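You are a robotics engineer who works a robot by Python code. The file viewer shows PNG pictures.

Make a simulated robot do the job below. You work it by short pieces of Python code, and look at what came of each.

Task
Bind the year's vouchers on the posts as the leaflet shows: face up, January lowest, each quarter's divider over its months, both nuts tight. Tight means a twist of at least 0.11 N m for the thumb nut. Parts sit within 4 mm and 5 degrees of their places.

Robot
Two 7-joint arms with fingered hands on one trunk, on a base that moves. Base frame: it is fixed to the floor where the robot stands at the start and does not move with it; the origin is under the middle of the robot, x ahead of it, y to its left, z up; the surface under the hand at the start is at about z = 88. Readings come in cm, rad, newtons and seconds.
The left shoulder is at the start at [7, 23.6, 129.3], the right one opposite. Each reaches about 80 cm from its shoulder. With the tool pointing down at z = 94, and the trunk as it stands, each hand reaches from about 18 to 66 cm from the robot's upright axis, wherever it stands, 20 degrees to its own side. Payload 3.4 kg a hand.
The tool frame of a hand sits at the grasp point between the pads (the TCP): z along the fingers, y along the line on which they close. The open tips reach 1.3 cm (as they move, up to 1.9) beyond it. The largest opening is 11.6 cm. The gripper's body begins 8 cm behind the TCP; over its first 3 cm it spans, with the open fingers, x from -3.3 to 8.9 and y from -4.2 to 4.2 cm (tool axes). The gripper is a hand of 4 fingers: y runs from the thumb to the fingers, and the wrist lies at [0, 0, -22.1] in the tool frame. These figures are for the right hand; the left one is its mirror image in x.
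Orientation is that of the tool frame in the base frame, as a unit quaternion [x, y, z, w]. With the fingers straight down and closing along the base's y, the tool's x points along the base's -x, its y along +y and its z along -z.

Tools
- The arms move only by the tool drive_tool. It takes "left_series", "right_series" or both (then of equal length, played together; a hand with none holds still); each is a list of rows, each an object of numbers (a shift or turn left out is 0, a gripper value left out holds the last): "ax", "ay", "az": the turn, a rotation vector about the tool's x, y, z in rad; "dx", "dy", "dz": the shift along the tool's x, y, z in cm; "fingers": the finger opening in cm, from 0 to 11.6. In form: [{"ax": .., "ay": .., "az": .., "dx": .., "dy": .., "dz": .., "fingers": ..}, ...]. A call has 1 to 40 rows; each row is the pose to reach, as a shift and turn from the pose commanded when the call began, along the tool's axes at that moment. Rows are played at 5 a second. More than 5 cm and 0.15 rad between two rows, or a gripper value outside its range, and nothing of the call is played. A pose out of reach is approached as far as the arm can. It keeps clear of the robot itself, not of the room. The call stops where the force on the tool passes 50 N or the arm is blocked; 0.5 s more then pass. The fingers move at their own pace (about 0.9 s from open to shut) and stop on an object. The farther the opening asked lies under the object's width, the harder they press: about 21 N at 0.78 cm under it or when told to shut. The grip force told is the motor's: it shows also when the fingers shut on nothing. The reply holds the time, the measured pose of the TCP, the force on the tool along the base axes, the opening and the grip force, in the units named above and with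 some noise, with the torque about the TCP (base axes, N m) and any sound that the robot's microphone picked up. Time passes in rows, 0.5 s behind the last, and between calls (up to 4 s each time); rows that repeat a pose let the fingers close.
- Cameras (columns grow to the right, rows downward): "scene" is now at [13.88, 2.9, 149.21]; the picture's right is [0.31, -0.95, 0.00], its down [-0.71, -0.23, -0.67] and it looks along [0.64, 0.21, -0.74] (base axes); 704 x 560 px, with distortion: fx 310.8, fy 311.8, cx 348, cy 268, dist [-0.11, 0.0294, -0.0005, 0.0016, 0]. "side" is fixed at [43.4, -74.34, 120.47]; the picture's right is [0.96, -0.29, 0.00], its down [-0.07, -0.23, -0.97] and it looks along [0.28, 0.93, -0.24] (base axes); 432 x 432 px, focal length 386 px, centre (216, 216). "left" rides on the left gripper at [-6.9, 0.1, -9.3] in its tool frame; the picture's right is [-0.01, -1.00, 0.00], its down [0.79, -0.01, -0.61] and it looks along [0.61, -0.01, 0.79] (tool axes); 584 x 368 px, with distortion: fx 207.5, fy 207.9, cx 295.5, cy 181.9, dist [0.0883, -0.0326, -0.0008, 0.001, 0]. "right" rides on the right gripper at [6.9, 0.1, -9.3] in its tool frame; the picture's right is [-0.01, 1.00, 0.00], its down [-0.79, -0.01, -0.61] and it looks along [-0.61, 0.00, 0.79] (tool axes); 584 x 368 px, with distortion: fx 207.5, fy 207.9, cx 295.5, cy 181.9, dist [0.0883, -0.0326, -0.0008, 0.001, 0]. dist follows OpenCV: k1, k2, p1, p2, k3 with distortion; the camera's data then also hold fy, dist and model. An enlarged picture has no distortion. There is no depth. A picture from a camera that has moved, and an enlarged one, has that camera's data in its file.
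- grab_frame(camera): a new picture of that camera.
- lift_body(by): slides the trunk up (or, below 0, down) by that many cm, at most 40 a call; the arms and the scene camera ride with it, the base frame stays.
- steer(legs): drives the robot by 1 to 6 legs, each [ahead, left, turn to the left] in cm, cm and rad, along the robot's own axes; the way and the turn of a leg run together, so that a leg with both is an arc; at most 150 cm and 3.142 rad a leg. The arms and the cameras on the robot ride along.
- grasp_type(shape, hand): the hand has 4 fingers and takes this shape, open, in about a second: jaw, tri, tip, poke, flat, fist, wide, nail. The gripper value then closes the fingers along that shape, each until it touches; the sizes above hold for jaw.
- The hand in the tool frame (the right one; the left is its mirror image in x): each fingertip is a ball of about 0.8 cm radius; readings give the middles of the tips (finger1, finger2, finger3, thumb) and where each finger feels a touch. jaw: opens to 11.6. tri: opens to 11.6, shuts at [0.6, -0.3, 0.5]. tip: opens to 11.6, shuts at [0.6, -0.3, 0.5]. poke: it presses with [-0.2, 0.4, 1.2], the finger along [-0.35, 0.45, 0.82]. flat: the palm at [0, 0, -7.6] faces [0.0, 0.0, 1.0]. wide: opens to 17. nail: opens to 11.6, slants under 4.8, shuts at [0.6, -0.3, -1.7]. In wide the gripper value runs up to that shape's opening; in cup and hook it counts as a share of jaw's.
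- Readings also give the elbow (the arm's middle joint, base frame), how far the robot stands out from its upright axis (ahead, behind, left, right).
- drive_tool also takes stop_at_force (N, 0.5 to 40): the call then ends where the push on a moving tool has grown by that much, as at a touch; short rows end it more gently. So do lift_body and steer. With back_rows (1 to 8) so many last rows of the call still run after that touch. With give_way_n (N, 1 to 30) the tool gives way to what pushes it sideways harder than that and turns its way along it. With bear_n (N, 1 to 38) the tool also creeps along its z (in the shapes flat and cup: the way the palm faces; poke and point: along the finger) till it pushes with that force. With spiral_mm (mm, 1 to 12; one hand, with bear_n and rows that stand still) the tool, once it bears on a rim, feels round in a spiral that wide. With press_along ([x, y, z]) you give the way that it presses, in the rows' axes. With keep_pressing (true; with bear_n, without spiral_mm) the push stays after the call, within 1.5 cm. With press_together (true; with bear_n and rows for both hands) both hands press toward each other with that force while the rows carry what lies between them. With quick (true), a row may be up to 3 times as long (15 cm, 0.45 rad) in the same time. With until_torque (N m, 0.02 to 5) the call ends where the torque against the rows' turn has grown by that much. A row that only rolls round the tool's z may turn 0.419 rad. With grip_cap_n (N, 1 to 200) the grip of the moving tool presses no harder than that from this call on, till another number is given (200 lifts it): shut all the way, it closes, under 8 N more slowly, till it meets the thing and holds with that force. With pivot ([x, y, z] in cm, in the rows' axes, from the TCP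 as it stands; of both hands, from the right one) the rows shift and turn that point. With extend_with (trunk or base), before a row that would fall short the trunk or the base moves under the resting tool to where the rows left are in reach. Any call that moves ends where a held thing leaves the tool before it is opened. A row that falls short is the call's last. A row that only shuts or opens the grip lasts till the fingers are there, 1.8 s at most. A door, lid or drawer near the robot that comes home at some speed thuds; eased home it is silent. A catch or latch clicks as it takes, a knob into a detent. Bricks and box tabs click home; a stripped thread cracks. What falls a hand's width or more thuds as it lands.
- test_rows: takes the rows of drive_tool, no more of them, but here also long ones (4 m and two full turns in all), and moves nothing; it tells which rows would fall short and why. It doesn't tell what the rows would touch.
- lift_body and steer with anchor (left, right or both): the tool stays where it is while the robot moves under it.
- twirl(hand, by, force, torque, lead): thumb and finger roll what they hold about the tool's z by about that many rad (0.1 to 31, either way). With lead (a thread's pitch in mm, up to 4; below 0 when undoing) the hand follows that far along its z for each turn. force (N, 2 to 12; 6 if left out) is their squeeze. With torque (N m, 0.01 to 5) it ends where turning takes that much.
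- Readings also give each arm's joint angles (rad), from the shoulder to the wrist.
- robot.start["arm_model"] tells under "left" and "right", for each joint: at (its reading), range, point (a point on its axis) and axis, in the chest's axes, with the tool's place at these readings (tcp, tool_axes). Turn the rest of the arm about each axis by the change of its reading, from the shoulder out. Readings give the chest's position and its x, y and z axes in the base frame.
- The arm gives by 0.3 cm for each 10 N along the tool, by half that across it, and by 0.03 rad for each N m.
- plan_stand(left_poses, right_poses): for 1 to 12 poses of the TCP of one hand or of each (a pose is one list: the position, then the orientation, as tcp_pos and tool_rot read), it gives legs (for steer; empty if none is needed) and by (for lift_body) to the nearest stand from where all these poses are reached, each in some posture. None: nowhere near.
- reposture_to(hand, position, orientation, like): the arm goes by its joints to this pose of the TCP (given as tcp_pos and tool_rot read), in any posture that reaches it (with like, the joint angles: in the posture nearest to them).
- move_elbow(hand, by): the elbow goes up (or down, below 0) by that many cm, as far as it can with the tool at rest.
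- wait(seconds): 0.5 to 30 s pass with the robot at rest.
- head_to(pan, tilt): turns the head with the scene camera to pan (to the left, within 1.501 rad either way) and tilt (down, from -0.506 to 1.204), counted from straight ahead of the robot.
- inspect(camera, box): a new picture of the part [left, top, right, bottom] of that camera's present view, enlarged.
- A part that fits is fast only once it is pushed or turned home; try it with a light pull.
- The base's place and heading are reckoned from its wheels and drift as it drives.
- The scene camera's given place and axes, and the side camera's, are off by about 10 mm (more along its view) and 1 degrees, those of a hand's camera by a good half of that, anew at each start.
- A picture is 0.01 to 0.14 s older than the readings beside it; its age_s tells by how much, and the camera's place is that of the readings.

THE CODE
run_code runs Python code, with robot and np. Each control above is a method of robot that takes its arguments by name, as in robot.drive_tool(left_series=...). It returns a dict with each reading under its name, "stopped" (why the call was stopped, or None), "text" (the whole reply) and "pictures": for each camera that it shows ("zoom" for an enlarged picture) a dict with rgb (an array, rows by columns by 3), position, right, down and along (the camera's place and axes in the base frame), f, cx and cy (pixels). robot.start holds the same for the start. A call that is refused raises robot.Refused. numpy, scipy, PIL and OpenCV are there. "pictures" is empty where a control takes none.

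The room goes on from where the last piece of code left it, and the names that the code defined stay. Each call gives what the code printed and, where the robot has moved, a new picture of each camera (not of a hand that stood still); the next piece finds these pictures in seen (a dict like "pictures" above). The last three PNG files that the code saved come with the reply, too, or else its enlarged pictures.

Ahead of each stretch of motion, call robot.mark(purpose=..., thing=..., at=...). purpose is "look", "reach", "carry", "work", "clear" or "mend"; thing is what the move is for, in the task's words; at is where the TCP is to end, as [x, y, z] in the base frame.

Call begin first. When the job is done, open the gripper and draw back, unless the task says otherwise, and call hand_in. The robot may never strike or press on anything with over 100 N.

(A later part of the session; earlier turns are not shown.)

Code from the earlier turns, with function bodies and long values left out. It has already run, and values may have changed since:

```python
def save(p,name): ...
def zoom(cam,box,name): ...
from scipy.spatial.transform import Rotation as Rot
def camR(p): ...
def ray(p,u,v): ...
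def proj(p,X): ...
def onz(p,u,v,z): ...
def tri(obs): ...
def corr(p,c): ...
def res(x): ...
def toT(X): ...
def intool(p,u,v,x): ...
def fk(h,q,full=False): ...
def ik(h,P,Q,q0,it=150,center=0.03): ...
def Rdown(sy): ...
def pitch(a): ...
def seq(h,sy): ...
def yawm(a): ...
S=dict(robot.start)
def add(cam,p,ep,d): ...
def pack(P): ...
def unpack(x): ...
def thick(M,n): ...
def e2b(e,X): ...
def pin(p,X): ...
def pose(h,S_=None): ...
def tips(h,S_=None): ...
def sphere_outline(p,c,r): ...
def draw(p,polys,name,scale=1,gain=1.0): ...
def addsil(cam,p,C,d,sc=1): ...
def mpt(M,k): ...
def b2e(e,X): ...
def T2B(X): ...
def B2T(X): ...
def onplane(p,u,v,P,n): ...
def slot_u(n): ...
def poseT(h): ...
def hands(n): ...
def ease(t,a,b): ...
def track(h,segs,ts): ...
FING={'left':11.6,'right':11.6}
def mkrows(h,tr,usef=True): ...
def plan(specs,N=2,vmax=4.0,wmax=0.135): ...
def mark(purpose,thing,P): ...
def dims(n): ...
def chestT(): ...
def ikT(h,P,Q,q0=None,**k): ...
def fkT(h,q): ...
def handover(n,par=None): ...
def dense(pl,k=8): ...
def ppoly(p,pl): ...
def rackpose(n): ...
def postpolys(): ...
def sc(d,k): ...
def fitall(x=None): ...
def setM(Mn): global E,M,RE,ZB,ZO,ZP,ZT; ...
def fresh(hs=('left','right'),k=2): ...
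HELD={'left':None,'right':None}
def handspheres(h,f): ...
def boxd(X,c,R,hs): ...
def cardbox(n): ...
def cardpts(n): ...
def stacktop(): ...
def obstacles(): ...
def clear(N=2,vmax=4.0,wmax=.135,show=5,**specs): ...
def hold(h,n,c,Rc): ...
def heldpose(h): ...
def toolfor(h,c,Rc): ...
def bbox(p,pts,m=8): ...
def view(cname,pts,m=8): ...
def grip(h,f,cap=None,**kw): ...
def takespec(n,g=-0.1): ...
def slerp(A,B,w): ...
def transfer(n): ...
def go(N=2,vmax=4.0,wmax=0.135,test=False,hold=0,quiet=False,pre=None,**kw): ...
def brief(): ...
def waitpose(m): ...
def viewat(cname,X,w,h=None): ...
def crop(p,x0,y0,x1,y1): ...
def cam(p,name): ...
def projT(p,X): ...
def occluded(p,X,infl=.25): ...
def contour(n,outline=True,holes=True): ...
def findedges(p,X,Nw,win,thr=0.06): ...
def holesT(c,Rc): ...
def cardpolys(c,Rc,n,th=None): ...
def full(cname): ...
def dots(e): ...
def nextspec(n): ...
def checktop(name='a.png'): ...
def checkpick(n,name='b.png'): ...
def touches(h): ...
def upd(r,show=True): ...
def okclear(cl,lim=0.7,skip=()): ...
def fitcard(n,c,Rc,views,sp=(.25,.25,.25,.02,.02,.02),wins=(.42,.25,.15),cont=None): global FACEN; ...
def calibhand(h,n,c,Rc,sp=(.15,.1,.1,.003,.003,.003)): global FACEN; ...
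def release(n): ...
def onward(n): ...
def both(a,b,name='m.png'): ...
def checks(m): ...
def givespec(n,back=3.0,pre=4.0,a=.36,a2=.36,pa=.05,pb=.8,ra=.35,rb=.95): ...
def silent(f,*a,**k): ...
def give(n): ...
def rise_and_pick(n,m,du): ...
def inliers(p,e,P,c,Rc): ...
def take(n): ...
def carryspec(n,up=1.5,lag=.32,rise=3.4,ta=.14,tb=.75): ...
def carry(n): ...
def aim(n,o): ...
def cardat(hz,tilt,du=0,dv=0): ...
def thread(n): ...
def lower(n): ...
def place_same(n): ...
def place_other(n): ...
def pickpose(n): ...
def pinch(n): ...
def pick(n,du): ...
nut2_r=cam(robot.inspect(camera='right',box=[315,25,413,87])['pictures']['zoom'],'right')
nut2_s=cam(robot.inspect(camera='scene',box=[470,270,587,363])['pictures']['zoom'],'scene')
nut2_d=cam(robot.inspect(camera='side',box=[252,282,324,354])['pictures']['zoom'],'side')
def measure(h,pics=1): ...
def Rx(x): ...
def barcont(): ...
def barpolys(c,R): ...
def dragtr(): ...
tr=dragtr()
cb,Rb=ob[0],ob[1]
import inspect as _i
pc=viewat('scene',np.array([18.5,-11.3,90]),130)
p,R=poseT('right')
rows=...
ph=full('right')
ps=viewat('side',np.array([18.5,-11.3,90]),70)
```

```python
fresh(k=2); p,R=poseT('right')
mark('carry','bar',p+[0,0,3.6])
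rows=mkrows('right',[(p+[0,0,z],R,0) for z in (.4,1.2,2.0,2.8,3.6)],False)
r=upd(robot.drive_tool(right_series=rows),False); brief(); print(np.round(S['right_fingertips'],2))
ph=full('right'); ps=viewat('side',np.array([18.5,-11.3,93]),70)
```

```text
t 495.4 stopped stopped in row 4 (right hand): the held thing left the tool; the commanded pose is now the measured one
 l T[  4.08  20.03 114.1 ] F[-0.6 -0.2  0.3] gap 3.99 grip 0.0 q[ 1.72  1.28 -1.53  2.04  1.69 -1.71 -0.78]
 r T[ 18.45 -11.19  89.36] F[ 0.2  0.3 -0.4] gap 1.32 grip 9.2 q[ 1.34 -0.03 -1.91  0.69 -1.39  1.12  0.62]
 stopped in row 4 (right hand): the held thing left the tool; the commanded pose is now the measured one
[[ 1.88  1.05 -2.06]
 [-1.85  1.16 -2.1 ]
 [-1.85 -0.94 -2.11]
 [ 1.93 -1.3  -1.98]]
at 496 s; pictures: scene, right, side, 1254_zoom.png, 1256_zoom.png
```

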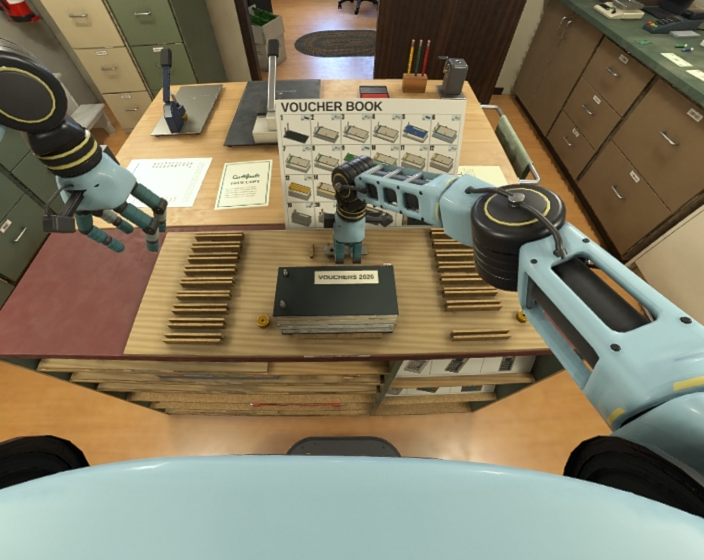

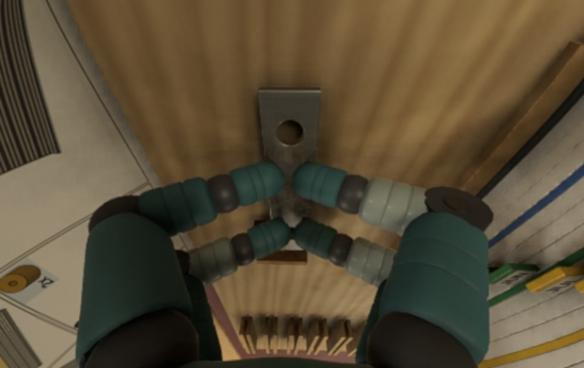

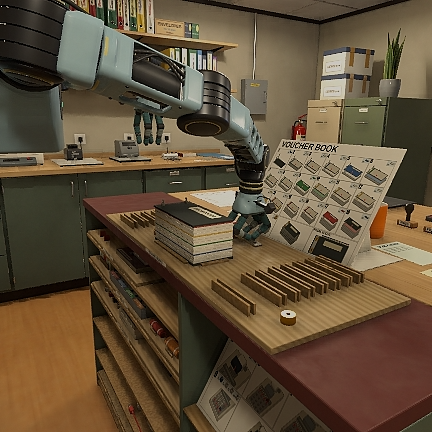

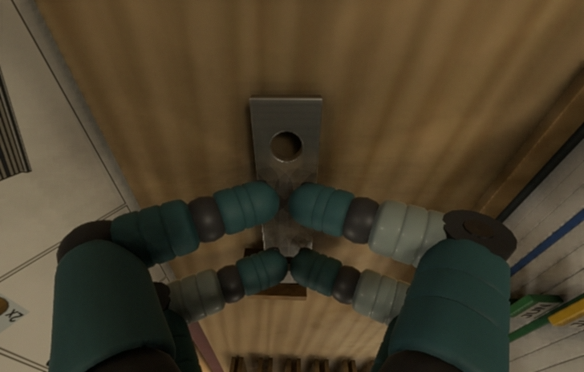

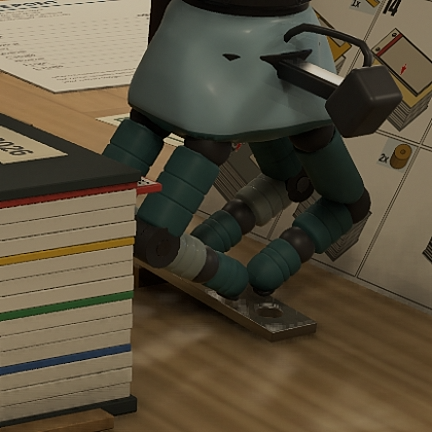

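```python
fresh(k=2); p,R=poseT('right'); print(p,R)
ph=full('right'); ps=viewat('side',np.array([18.5,-12.5,90.3]),40); pc=viewat('scene',np.array([18.5,-10,90]),100)
o=fitcard('bar',cb,Rb,[ph,ps,pc],sp=(.3,.3,.15,.02,.02,.04),cont=barcont()); print(o[0],o[1],o[2],o[3],o[4])
for q,n in ((ph,'a.png'),(ps,'b.png'),(pc,'c.png')): draw(q,[(ppoly(q,pl),'red') for pl in barpolys(o[0],o[1])],n,1.5,1.5)
```

```text
[ 18.441 -11.186  89.375] [[ 0.067 -0.998 -0.   ]
 [-0.993 -0.066  0.095]
 [-0.095 -0.006 -0.995]]
[ 18.464 -11.56   90.   ] [[ 0.054  0.999 -0.003]
 [-0.993  0.053 -0.101]
 [-0.101  0.009  0.995]] [ 0.262 -0.067  0.134  0.008  0.005 -0.008] [83, 43, 47] 0.03900558730453452
at 496 s; pictures: a.png, b.png, c.png
```

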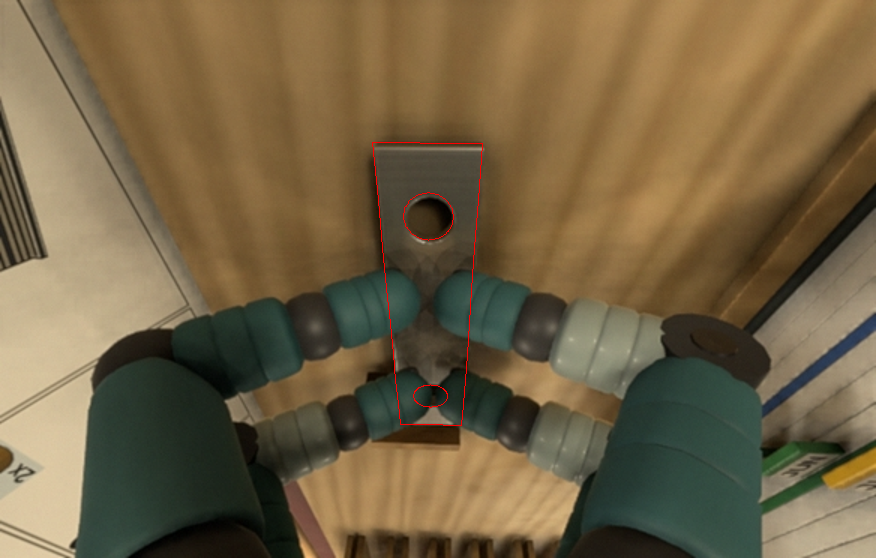

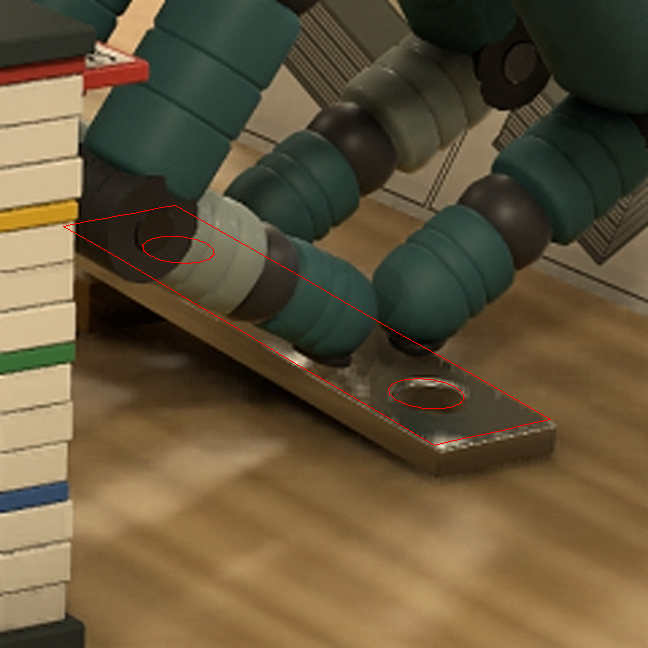

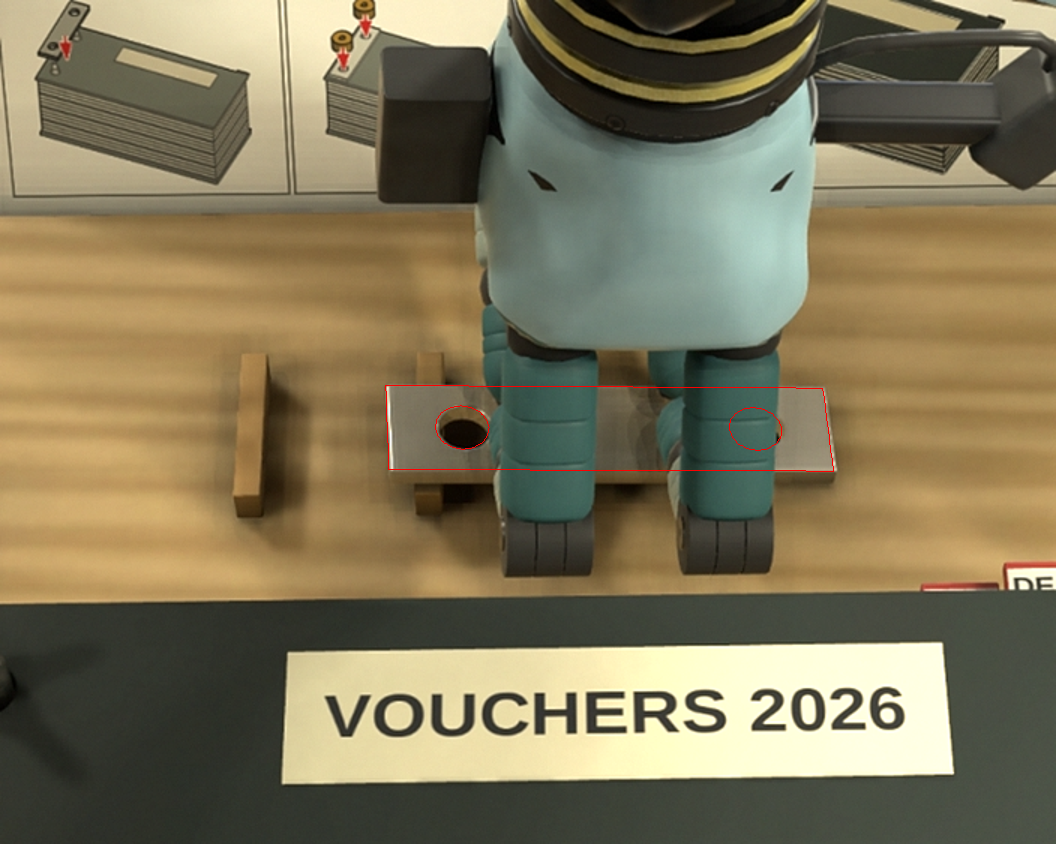

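```python
cb,Rb=o[0],o[1]
p,R=poseT('right')
def dragtr(L=4.6,n=8):
    tr=[(p+R[:,2]*d,R,0) for d in (.25,.35,.35,.35)]; p1=tr[-1][0]
    for s in np.linspace(0,1,n+1)[1:]:
        d=L*(.5*ease(s)+.5*s); tr.append((p1+[0,d,.05*min(d,1.6)+.096*max(d-1.6,0)],R,0))
    return tr
tr=dragtr(); rows=mkrows('right',tr,False)
print(robot.test_rows(right_series=rows)['text'])
Rg=Rx([.054/np.hypot(.054,.993),-.993/np.hypot(.054,.993),0])
print(robot.test_rows(right_series=mkrows('right',tr+[(np.array([18.46,-7.2,93.]),Rg,0),(np.array([18.46,-7.2,90.7]),Rg,0)],False))['text'])
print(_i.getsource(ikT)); print(S['text'])
```

```text
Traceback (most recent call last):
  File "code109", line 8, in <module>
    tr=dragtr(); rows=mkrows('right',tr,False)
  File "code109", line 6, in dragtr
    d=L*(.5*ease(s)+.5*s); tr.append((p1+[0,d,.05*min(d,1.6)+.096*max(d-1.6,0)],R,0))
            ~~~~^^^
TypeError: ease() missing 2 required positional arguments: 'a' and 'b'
at 496 s; pictures: none, as the robot has not moved
```

```python
def dragtr(L=4.6,n=8):
    tr=[(p+R[:,2]*d,R,0) for d in (.25,.35,.35,.35)]; p1=tr[-1][0]
    for s in np.linspace(0,1,n+1)[1:]:
        d=L*(.5*ease(s,0,1)+.5*s); tr.append((p1+[0,d,.05*min(d,1.6)+.096*max(d-1.6,0)],R,0))
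    return tr
tr=dragtr(); rows=mkrows('right',tr,False)
print(robot.test_rows(right_series=rows)['text'])
Rg=Rx([.054/np.hypot(.054,.993),-.993/np.hypot(.054,.993),0])
print(robot.test_rows(right_series=mkrows('right',tr+[(np.array([18.46,-7.2,93.]),Rg,0),(np.array([18.46,-7.2,90.7]),Rg,0)],False))['text'])
print(S['text'])
```

```text
every row is in reach
right fingertips at the last pose, as now bent (base frame): [[77.1, 18.7, 91.1], [76.0, 22.3, 91.4], [77.6, 22.8, 91.4], [78.9, 19.3, 91.0]]
every row is in reach
right fingertips at the last pose, as now bent (base frame): [[77.2, 18.2, 92.6], [76.1, 21.9, 92.5], [77.8, 22.4, 92.5], [79.1, 18.8, 92.5]]
t: 495.4
left_tcp_pos: [57.07, 43.39, 114.1]
left_tool_rot: [0.992, 0.123, -0.002, 0.001]
left_ft_force: [-0.5, -0.3, 0.3]
left_wrist_torque: [0.01, 0.0, 0.0]
left_finger_gap: 3.99
left_finger_force: 0.0
left_shape: jaw
left_fingertips: [[-1.93, 2.74, 0.4], [2.02, 2.76, 0.3], [1.89, -2.88, 0.52], [-1.85, -2.86, 0.4]]
left_joint angles: [1.716, 1.276, -1.532, 2.035, 1.689, -1.71, -0.784]
left_elbow: [29.47, 56.33, 131.95]
right_tcp_pos: [78.46, 16.48, 89.36]
right_tool_rot: [0.806, -0.589, -0.039, -0.031]
right_ft_force: [0.1, 0.3, -0.4]
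right_wrist_torque: [0.03, 0.04, 0.01]
right_finger_gap: 1.32
right_finger_force: 9.2
right_shape: nail
right_fingertips: [[1.88, 1.05, -2.06], [-1.85, 1.16, -2.1], [-1.85, -0.94, -2.11], [1.93, -1.3, -1.98]]
right_joint angles: [1.337, -0.03, -1.909, 0.689, -1.386, 1.117, 0.625]
right_elbow: [60.28, -7.64, 122.75]
right joints allow a turn about the tool's z of: [2.443, -3.491]
trunk travel left (down, up): [-80.8, 13.2]
robot x, y, heading: [23.56, 4.41, 0.228]
stands out: [63.4, 26.3, 55.7, 29.3]
chest position: [23.83, 4.95, 130.01]
chest axes: [[0.9744, 0.2247, -0.0029], [-0.2247, 0.9744, -0.0014], [0.0025, 0.002, 1.0]]
head pan, tilt: [0.0, 0.979]
stopped in row 4 (right hand): the held thing left the tool; the commanded pose is now the measured one
at 496 s; pictures: scene, side
```

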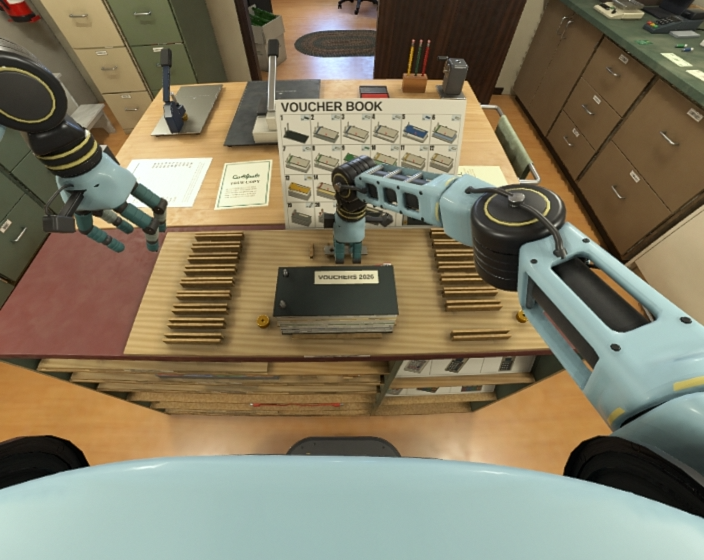

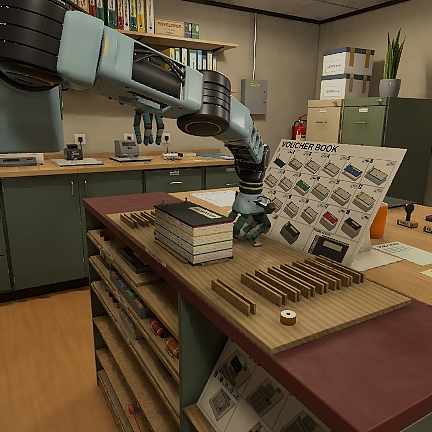

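```python
mark('mend','bar',tr[-1][0])
r=upd(robot.drive_tool(right_series=rows,bear_n=3),False); brief(); print(np.round(S['right_fingertips'],2))
fresh(k=1)
ph=full('right'); ps=viewat('side',np.array([18.5,-9.5,90.3]),50); pc=viewat('scene',np.array([18.5,-8,90]),100)
```

```text
t 498.9 stopped None
 l T[  4.07  19.99 114.11] F[-0.2  0.  -0.1] gap 3.99 grip 0.2 q[ 1.72  1.27 -1.53  2.03  1.69 -1.71 -0.78]
 r T[18.43 -6.76 89.65] F[ 0.7 -1.6  3.9] gap 0.00 grip 8.9 q[ 1.26 -0.32 -1.88  0.25 -1.36  1.18  0.48]
[[ 1.78  0.47 -1.8 ]
 [-1.84  0.6  -1.82]
 [-1.86 -0.44 -1.79]
 [ 1.85 -0.57 -1.72]]
at 499 s; pictures: scene, right, side, 1273_zoom.png, 1275_zoom.png, 1277_zoom.png
```

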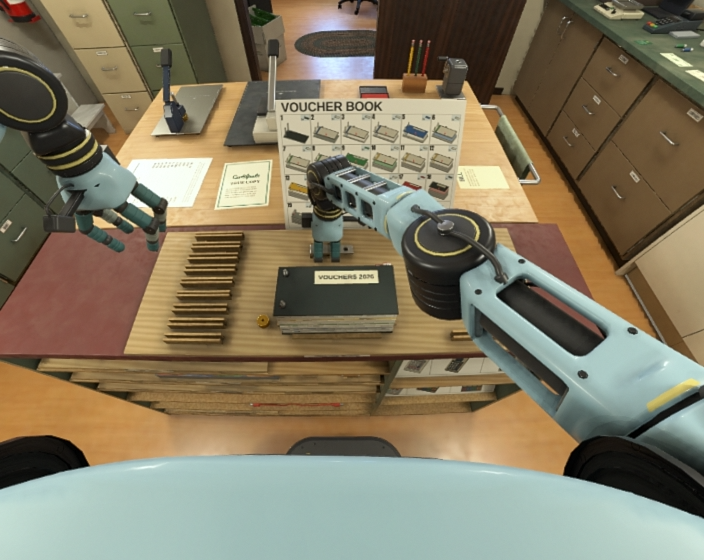

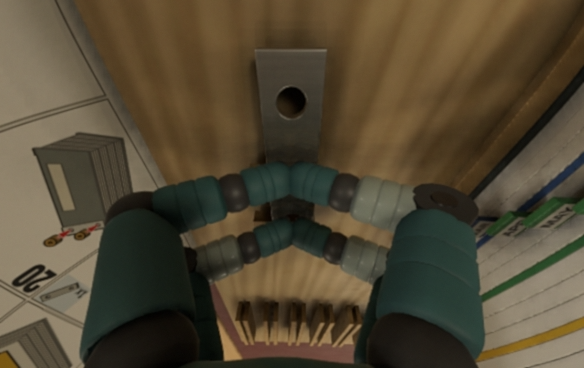

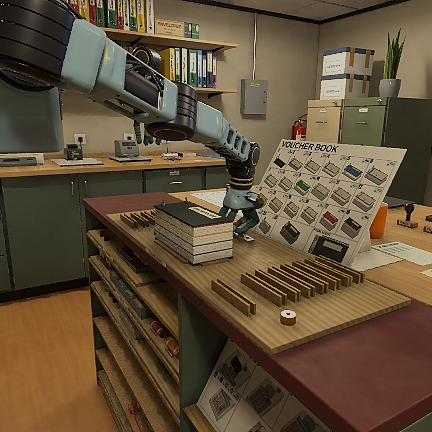

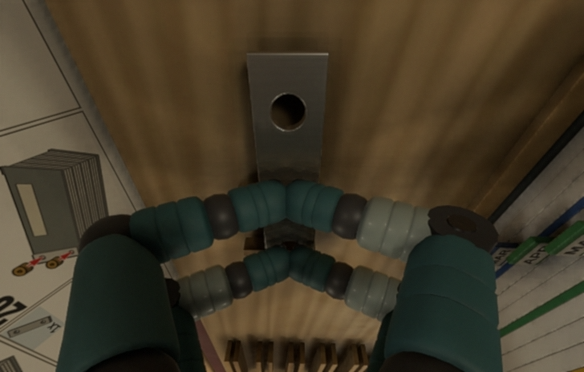

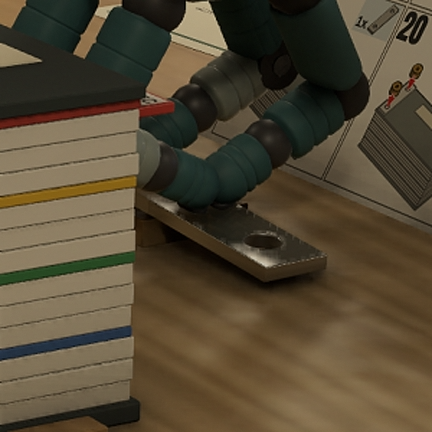

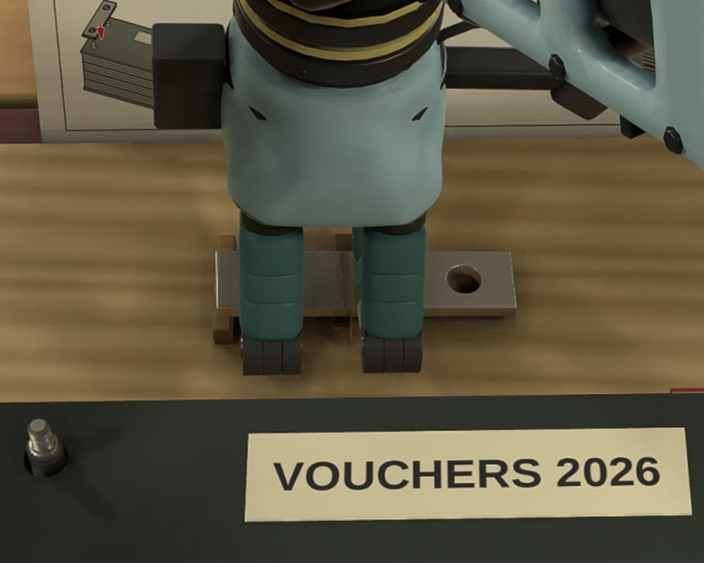

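```python
c0=np.array([18.5,-8.3,90.25]); R0=Rot.from_rotvec(Rb[:,1]*-0.05).as_matrix()@Rb
o=fitcard('bar',c0,R0,[ph,ps,pc],sp=(.4,.3,.2,.03,.06,.04),cont=barcont()); print(o[0],o[1],o[2],o[3],o[4])
for q,n in ((ph,'a.png'),(ps,'b.png'),(pc,'c.png')): draw(q,[(ppoly(q,pl),'red') for pl in barpolys(o[0],o[1])],n,1.5,1.5)
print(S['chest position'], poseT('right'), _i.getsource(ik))
for px in ((215,312),(234,312),(335,312),(351,312)): print(B2T(onz(pc,*px,90.0)))
```

```text
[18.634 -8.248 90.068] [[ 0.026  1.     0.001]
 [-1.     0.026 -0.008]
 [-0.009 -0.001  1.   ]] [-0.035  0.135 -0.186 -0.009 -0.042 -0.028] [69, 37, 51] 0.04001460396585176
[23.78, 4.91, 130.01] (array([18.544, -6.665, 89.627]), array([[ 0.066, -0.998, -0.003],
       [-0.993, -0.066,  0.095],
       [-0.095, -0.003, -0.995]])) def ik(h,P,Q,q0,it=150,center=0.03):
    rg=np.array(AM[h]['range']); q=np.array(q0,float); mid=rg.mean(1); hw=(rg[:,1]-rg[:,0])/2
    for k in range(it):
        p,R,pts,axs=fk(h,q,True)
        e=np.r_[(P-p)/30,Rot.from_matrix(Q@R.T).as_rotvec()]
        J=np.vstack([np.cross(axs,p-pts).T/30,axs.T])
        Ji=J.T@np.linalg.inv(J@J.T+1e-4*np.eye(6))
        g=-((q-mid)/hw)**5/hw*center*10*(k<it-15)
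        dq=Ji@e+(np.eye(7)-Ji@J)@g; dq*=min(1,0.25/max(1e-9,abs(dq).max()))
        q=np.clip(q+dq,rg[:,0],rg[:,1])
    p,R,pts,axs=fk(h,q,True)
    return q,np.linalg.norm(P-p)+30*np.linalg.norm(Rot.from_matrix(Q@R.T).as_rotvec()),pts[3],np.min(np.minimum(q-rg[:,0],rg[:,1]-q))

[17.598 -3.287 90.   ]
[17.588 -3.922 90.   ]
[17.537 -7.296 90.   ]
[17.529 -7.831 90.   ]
at 499 s; pictures: a.png, b.png, c.png
```

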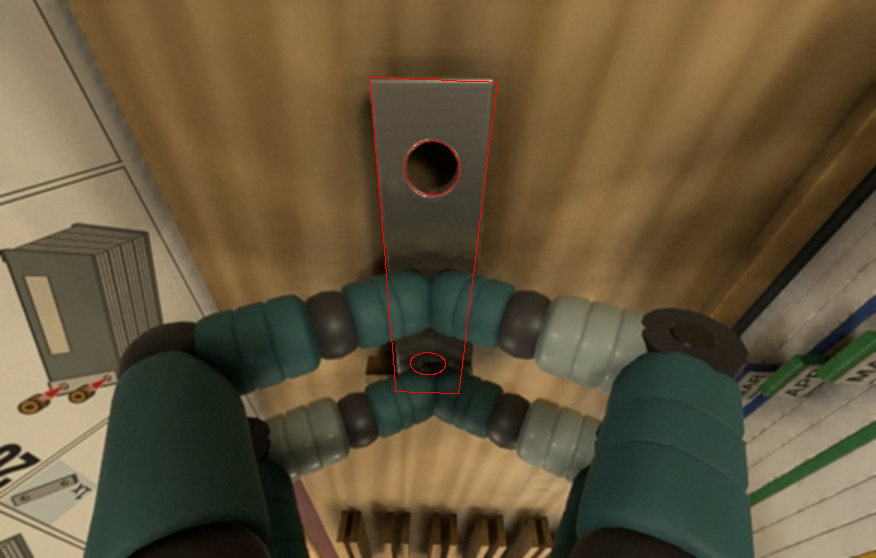

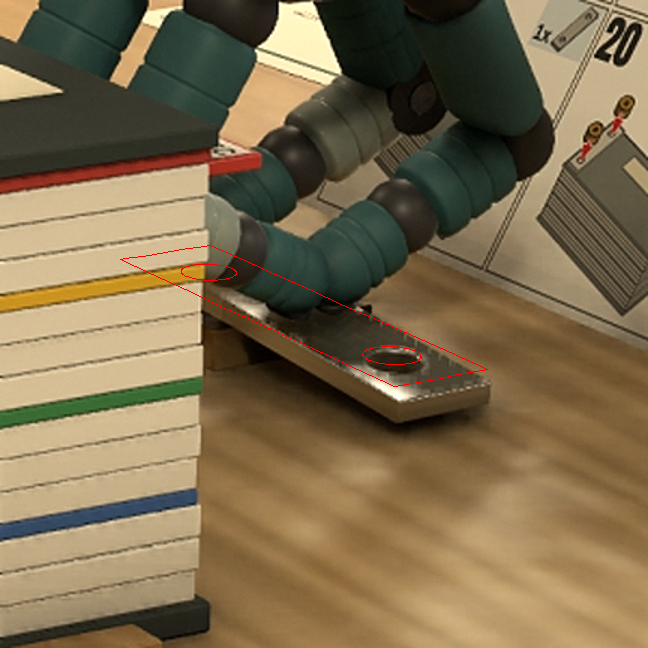

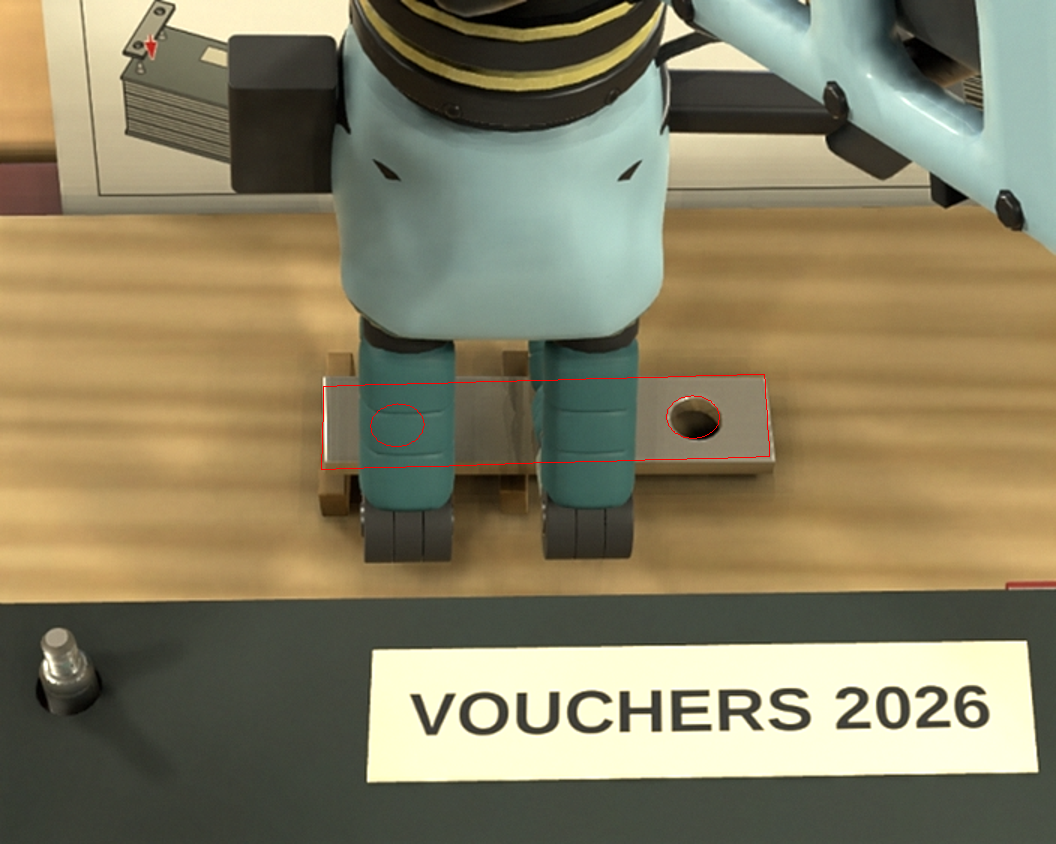

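```python
fresh(k=2); p,R=poseT('right'); piv=p+R@np.array([0,0,-1.])
tr=[(p,R,0)]
for s in np.linspace(0,1,6)[1:]:
    e=.5*ease(s,0,1)+.5*s; Rn=Rot.from_rotvec([0,-.07*min(1,e*1.3),0]).as_matrix()@R
    tr.append((piv+[0,1.8*e,.096*1.8*e]-Rn@np.array([0,0,-1.]),Rn,0))
print(tr[-1][0],tr[-1][1][:,2])
rows=mkrows('right',tr,False); t=robot.test_rows(right_series=rows)['text']; print(t)
assert 'every row is in reach' in t and tr[-1][1][0,2]>0
mark('mend','bar',tr[-1][0])
r=upd(robot.drive_tool(right_series=rows,bear_n=3),False); brief()
fresh(k=1)
ph=full('right'); ps=viewat('side',np.array([18.5,-9.5,90.3]),50); pc=viewat('scene',np.array([18.5,-7,90]),100)
for px in ((215,312),): print(B2T(onz(pc,*px,90.0)))
```

```text
[18.613 -4.865 89.802] [ 0.066  0.095 -0.993]
every row is in reach
right fingertips at the last pose, as now bent (base frame): [[77.1, 20.6, 91.3], [75.8, 24.1, 91.7], [76.8, 24.5, 91.8], [78.1, 20.9, 91.4]]
t 500.9 stopped None
 l T[  4.04  20.01 114.12] F[-0.5  0.1  0.4] gap 3.99 grip 0.0 q[ 1.72  1.27 -1.53  2.04  1.69 -1.71 -0.78]
 r T[18.52 -4.89 89.79] F[-0.7 -0.4  1.6] gap 0.00 grip 6.3 q[ 1.3  -0.25 -1.92  0.48 -1.42  1.09  0.66]
[17.626 -2.317 90.   ]
at 501 s; pictures: scene, right, side, 1287_zoom.png, 1289_zoom.png, 1291_zoom.png
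```

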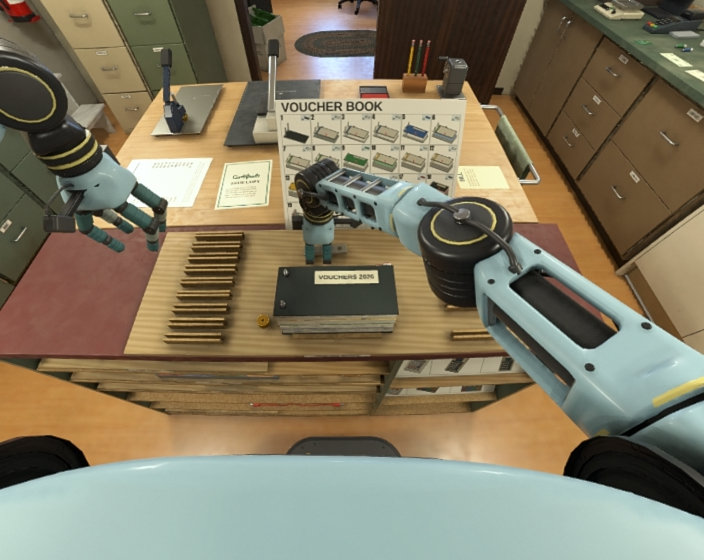

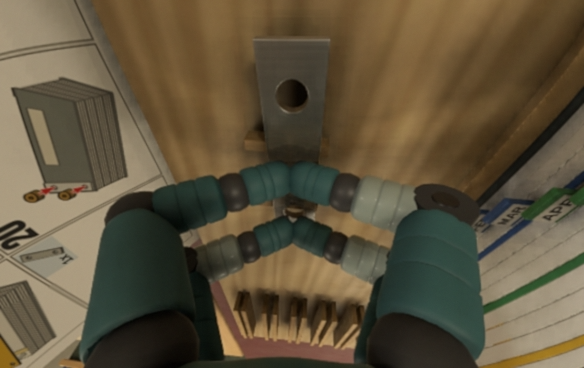

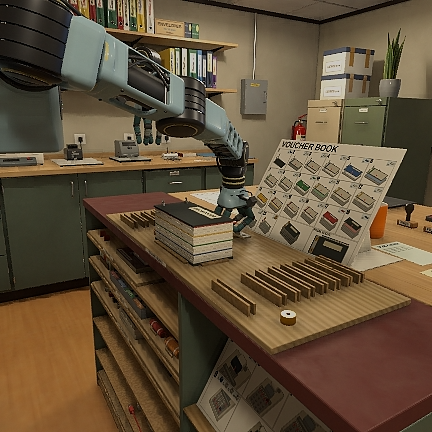

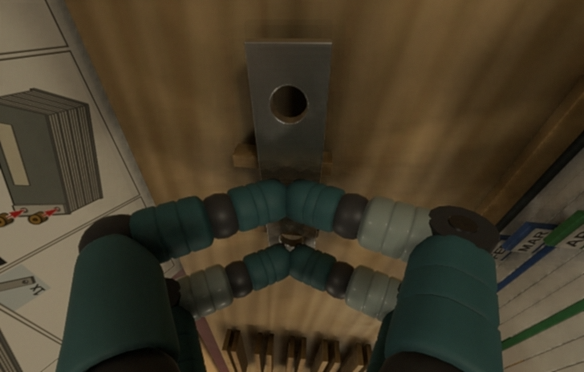

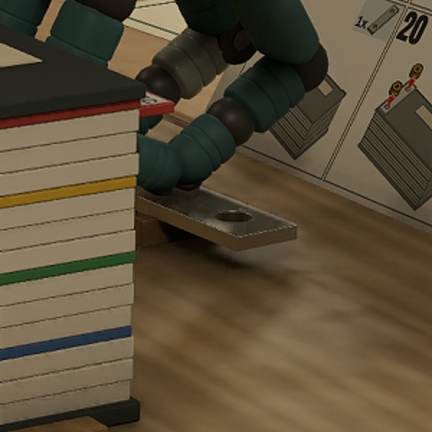

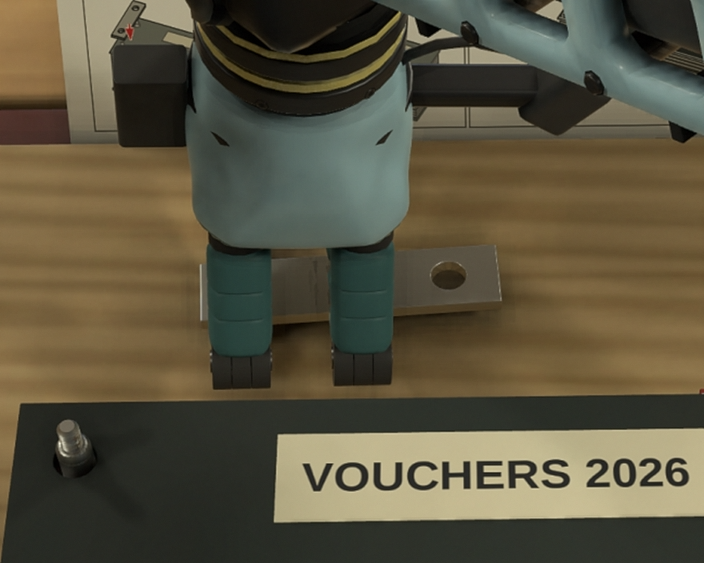

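```python
c0=np.array([18.55,-6.8,90.2]); R0=yawm(-np.pi/2+.065)
o=fitcard('bar',c0,R0,[ph,ps,pc],sp=(.4,.3,.15,.01,.01,.04),cont=barcont()); print(o[0],o[1],o[2],o[3],o[4])
draw(pc,[(ppoly(pc,pl),'red') for pl in barpolys(o[0],o[1])],'c.png',1.3,1.5)
n2s=viewat('side',np.array([.3,-48,90]),40); n1c=viewat('scene',np.array([.67,5.58,90]),50)
draw(n2s,[],'a.png',1.3,1.2); draw(nut2_d,[],'b.png',1,1.2); both('a.png','b.png','m.png')
draw(nut2_r,[],'a.png',1,1.2); draw(n1c,[],'b.png',1,1.2); both('a.png','b.png','n.png')
for q in (nut2_r,nut2_s,nut2_d): print(q['rgb'].shape,B2T(q['position']),q['f'])
```

```text
[18.479 -6.77  90.25 ] [[ 0.071  0.997  0.001]
 [-0.997  0.071  0.008]
 [ 0.008 -0.001  1.   ]] [-0.034 -0.069  0.05  -0.001 -0.008  0.006] [60, 45, 45] 0.034139111576023784
(372, 584, 3) [  6.339 -51.408 110.569] 1283.0
(563, 704, 3) [-25.284 -11.382 148.876] 1663.3
(432, 432, 3) [-37.569 -91.175 120.501] 2318.6
at 501 s; pictures: c.png, m.png, n.png
```

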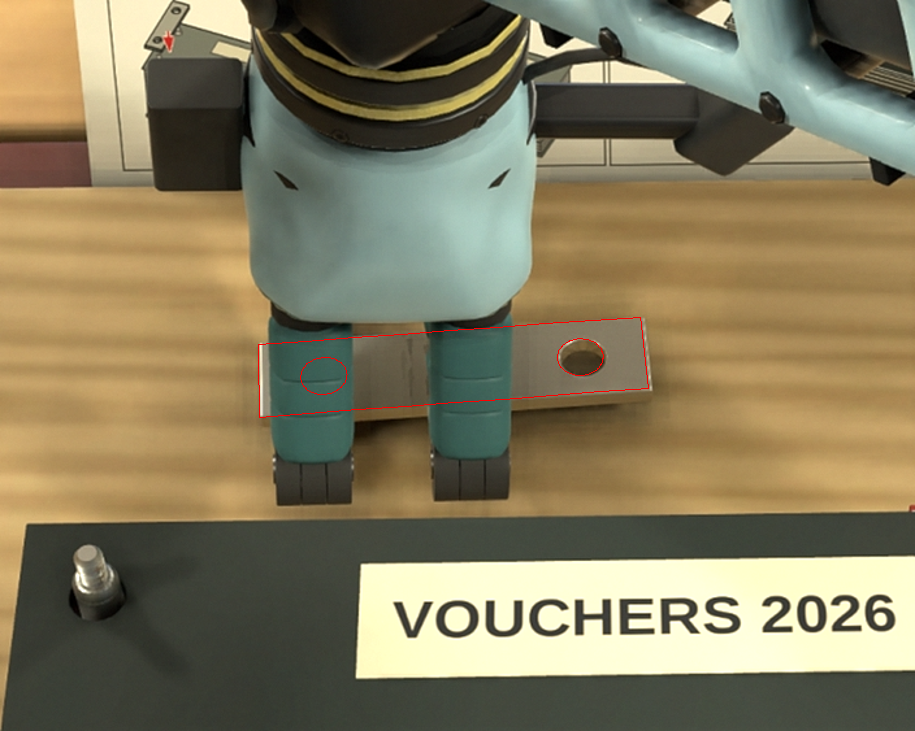

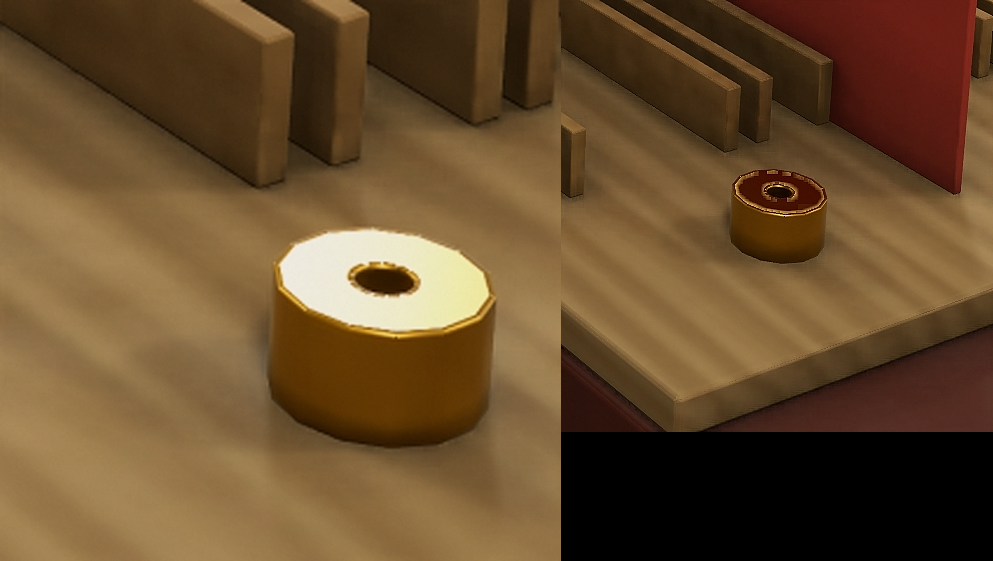

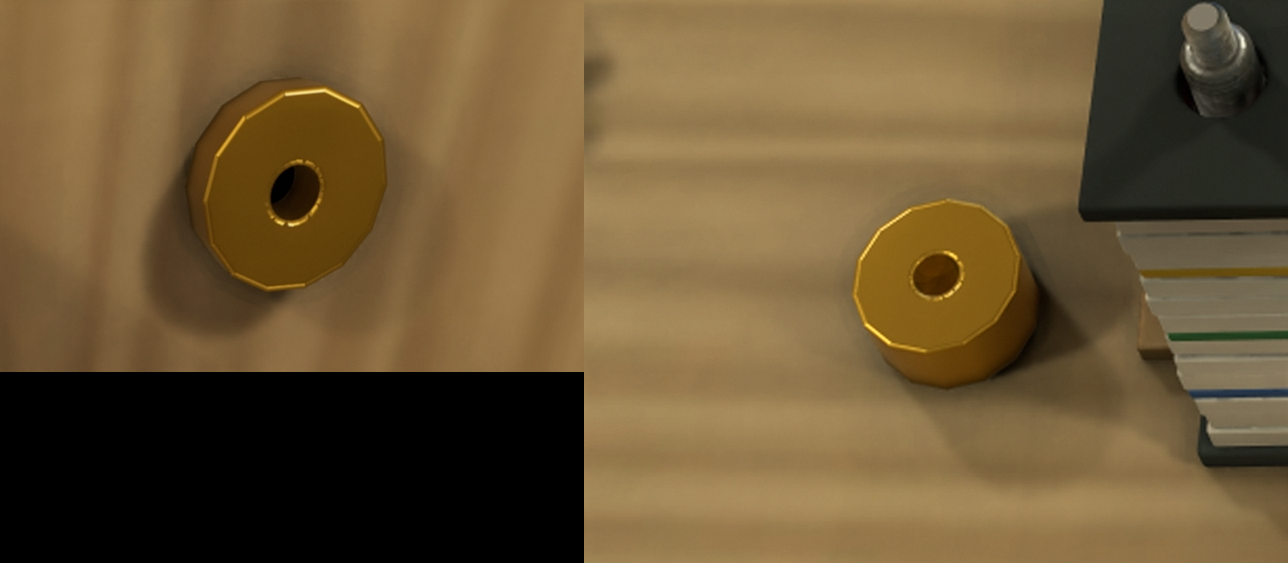

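```python
cb,Rb=o[0].copy(),o[1].copy(); cb[2]=90.22
X,e=tri([(n2s,295.8,215),(nut2_d,219,191),(nut2_r,296,193)]); N2=B2T(X); print('nut2',N2,e)
N1=B2T(onz(n1c,937-584,275,N2[2])); print('nut1',N1)
print('nut2 r: dia',np.linalg.norm(onz(nut2_r,266,291,N2[2])-onz(nut2_r,325,88,N2[2])),'nut1 dia',np.linalg.norm(onz(n1c,853-584,291,N2[2])-onz(n1c,1022-584,259,N2[2])))
print(HELD)
ax=Rb[:,0].copy(); ax[2]=0; ax/=np.linalg.norm(ax)
PG=cb+ax*.48+[0,0,.45]; RG=Rx(-ax); print(PG)
pr,Rr_=poseT('right'); pl,Rl_=poseT('left')
spec=dict(right=[(pr+[-.5,0,12],None,None,0,.4),(np.array([N2[0],N2[1],pr[2]+12]),Rdown(-1),None,.12,.85)],
          left=[(np.array([PG[0],PG[1],pl[2]-8]),RG,4.2,.05,.8),(PG+[0,0,3.5],RG,4.2,.55,1)])
try:
    print(go(N=16,test=True,**spec)); clear(N=16,**spec)
except Exception as ex: print(repr(ex))
```

```text
nut2 [  0.861 -48.807  90.427] [0.05, 0.06, 0.11]
nut1 [ 0.698  5.657 90.427]
nut2 r: dia 2.4499497131227304 nut1 dia 2.4988258820828126
{'left': None, 'right': None}
[18.513 -7.249 90.67 ]
True
26 rows; clearances [('r-board', (-0.5, 1)), ('r-stack', (3.1, 12)), ('l-board', (3.7, 26)), ('r-leaflet', (4.1, 1)), ('l-stack', (4.5, 25))]
at 501 s; pictures: scene, side
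```

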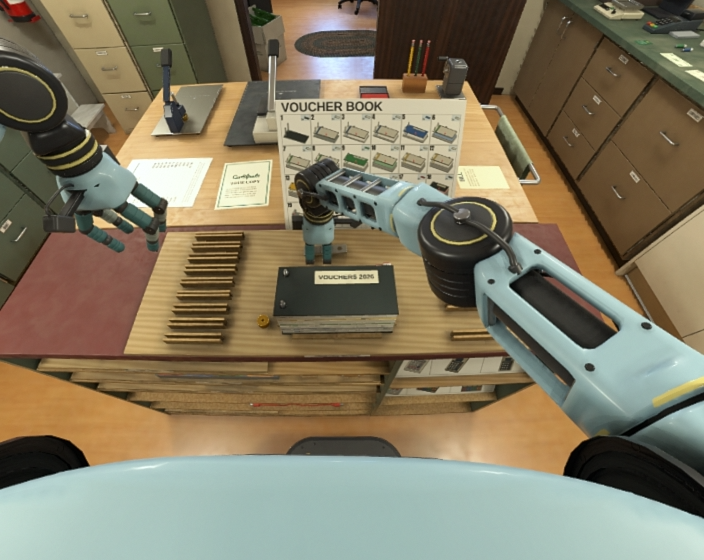

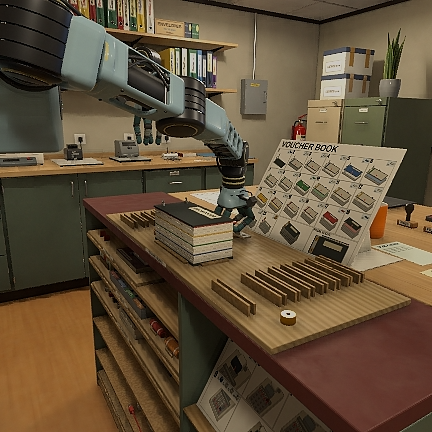

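```python
mark('reach','bar',PG+[0,0,3.5])
go(N=16,**spec); fresh(k=2); print(poseT('left')[0],np.round(S['left_fingertips'],2))
ph=full('left'); ps=viewat('side',np.array([18.5,-7.5,92]),60); pc=viewat('scene',np.array([18.5,-7,91]),100)
o=fitcard('bar',cb,Rb,[ps,pc],sp=(.3,.3,.1,.01,.01,.04),cont=barcont()); print(o[0],o[1][:,0],o[2],o[3],o[4])
o2=fitcard('bar',o[0],o[1],[ph],sp=(.3,.3,.1,.01,.01,.04),cont=barcont()); print(o2[0],o2[1][:,0],o2[2],o2[3],o2[4])
for q,n in ((ph,'a.png'),(ps,'b.png'),(pc,'c.png')): draw(q,[(ppoly(q,pl),'red') for pl in barpolys(o[0],o[1])]+[(ppoly(q,sphere_outline(q,X,.8)) if False else ppoly(q,[X+[.1,0,0],X-[.1,0,0],X,X+[0,0,.1],X-[0,0,.1]]),'yellow') for X in B2T(tips('left'))],n,1.3,1.4)
```

```text
t 507.3 stopped None
 l T[18.84 -7.31 94.02] F[ 0.1  0.4 -0.3] gap 4.20 grip 0.1 q[ 1.35  0.06 -1.69  0.83  1.5  -1.32  0.88]
 r T[  0.56 -48.86 101.7 ] F[ 0.1 -0.5  0.1] gap 0.00 grip 9.0 q[ 1.86  1.51 -2.06  2.02 -1.64  1.37  0.5 ]
 rows 26 err {'left': (array([ 0.32, -0.06, -0.15]), 0.002), 'right': (array([-0.3 , -0.05, -0.23]), 0.006)}
[18.717 -7.297 94.088] [[-1.89  2.91  0.41]
 [ 2.02  2.76  0.3 ]
 [ 1.89 -2.88  0.52]
 [-1.79 -2.95  0.39]]
[18.508 -6.822 90.239] [ 0.054 -0.998  0.017] [ 0.054  0.025  0.018  0.006 -0.009 -0.017] [72, 55] 0.03074416276864475
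[18.354 -6.799 90.36 ] [ 0.059 -0.998  0.014] [-0.029 -0.152  0.123 -0.     0.003  0.005] [93] 0.050006876519739896
at 507 s; pictures: scene, right, left, side, a.png, b.png, c.png
```

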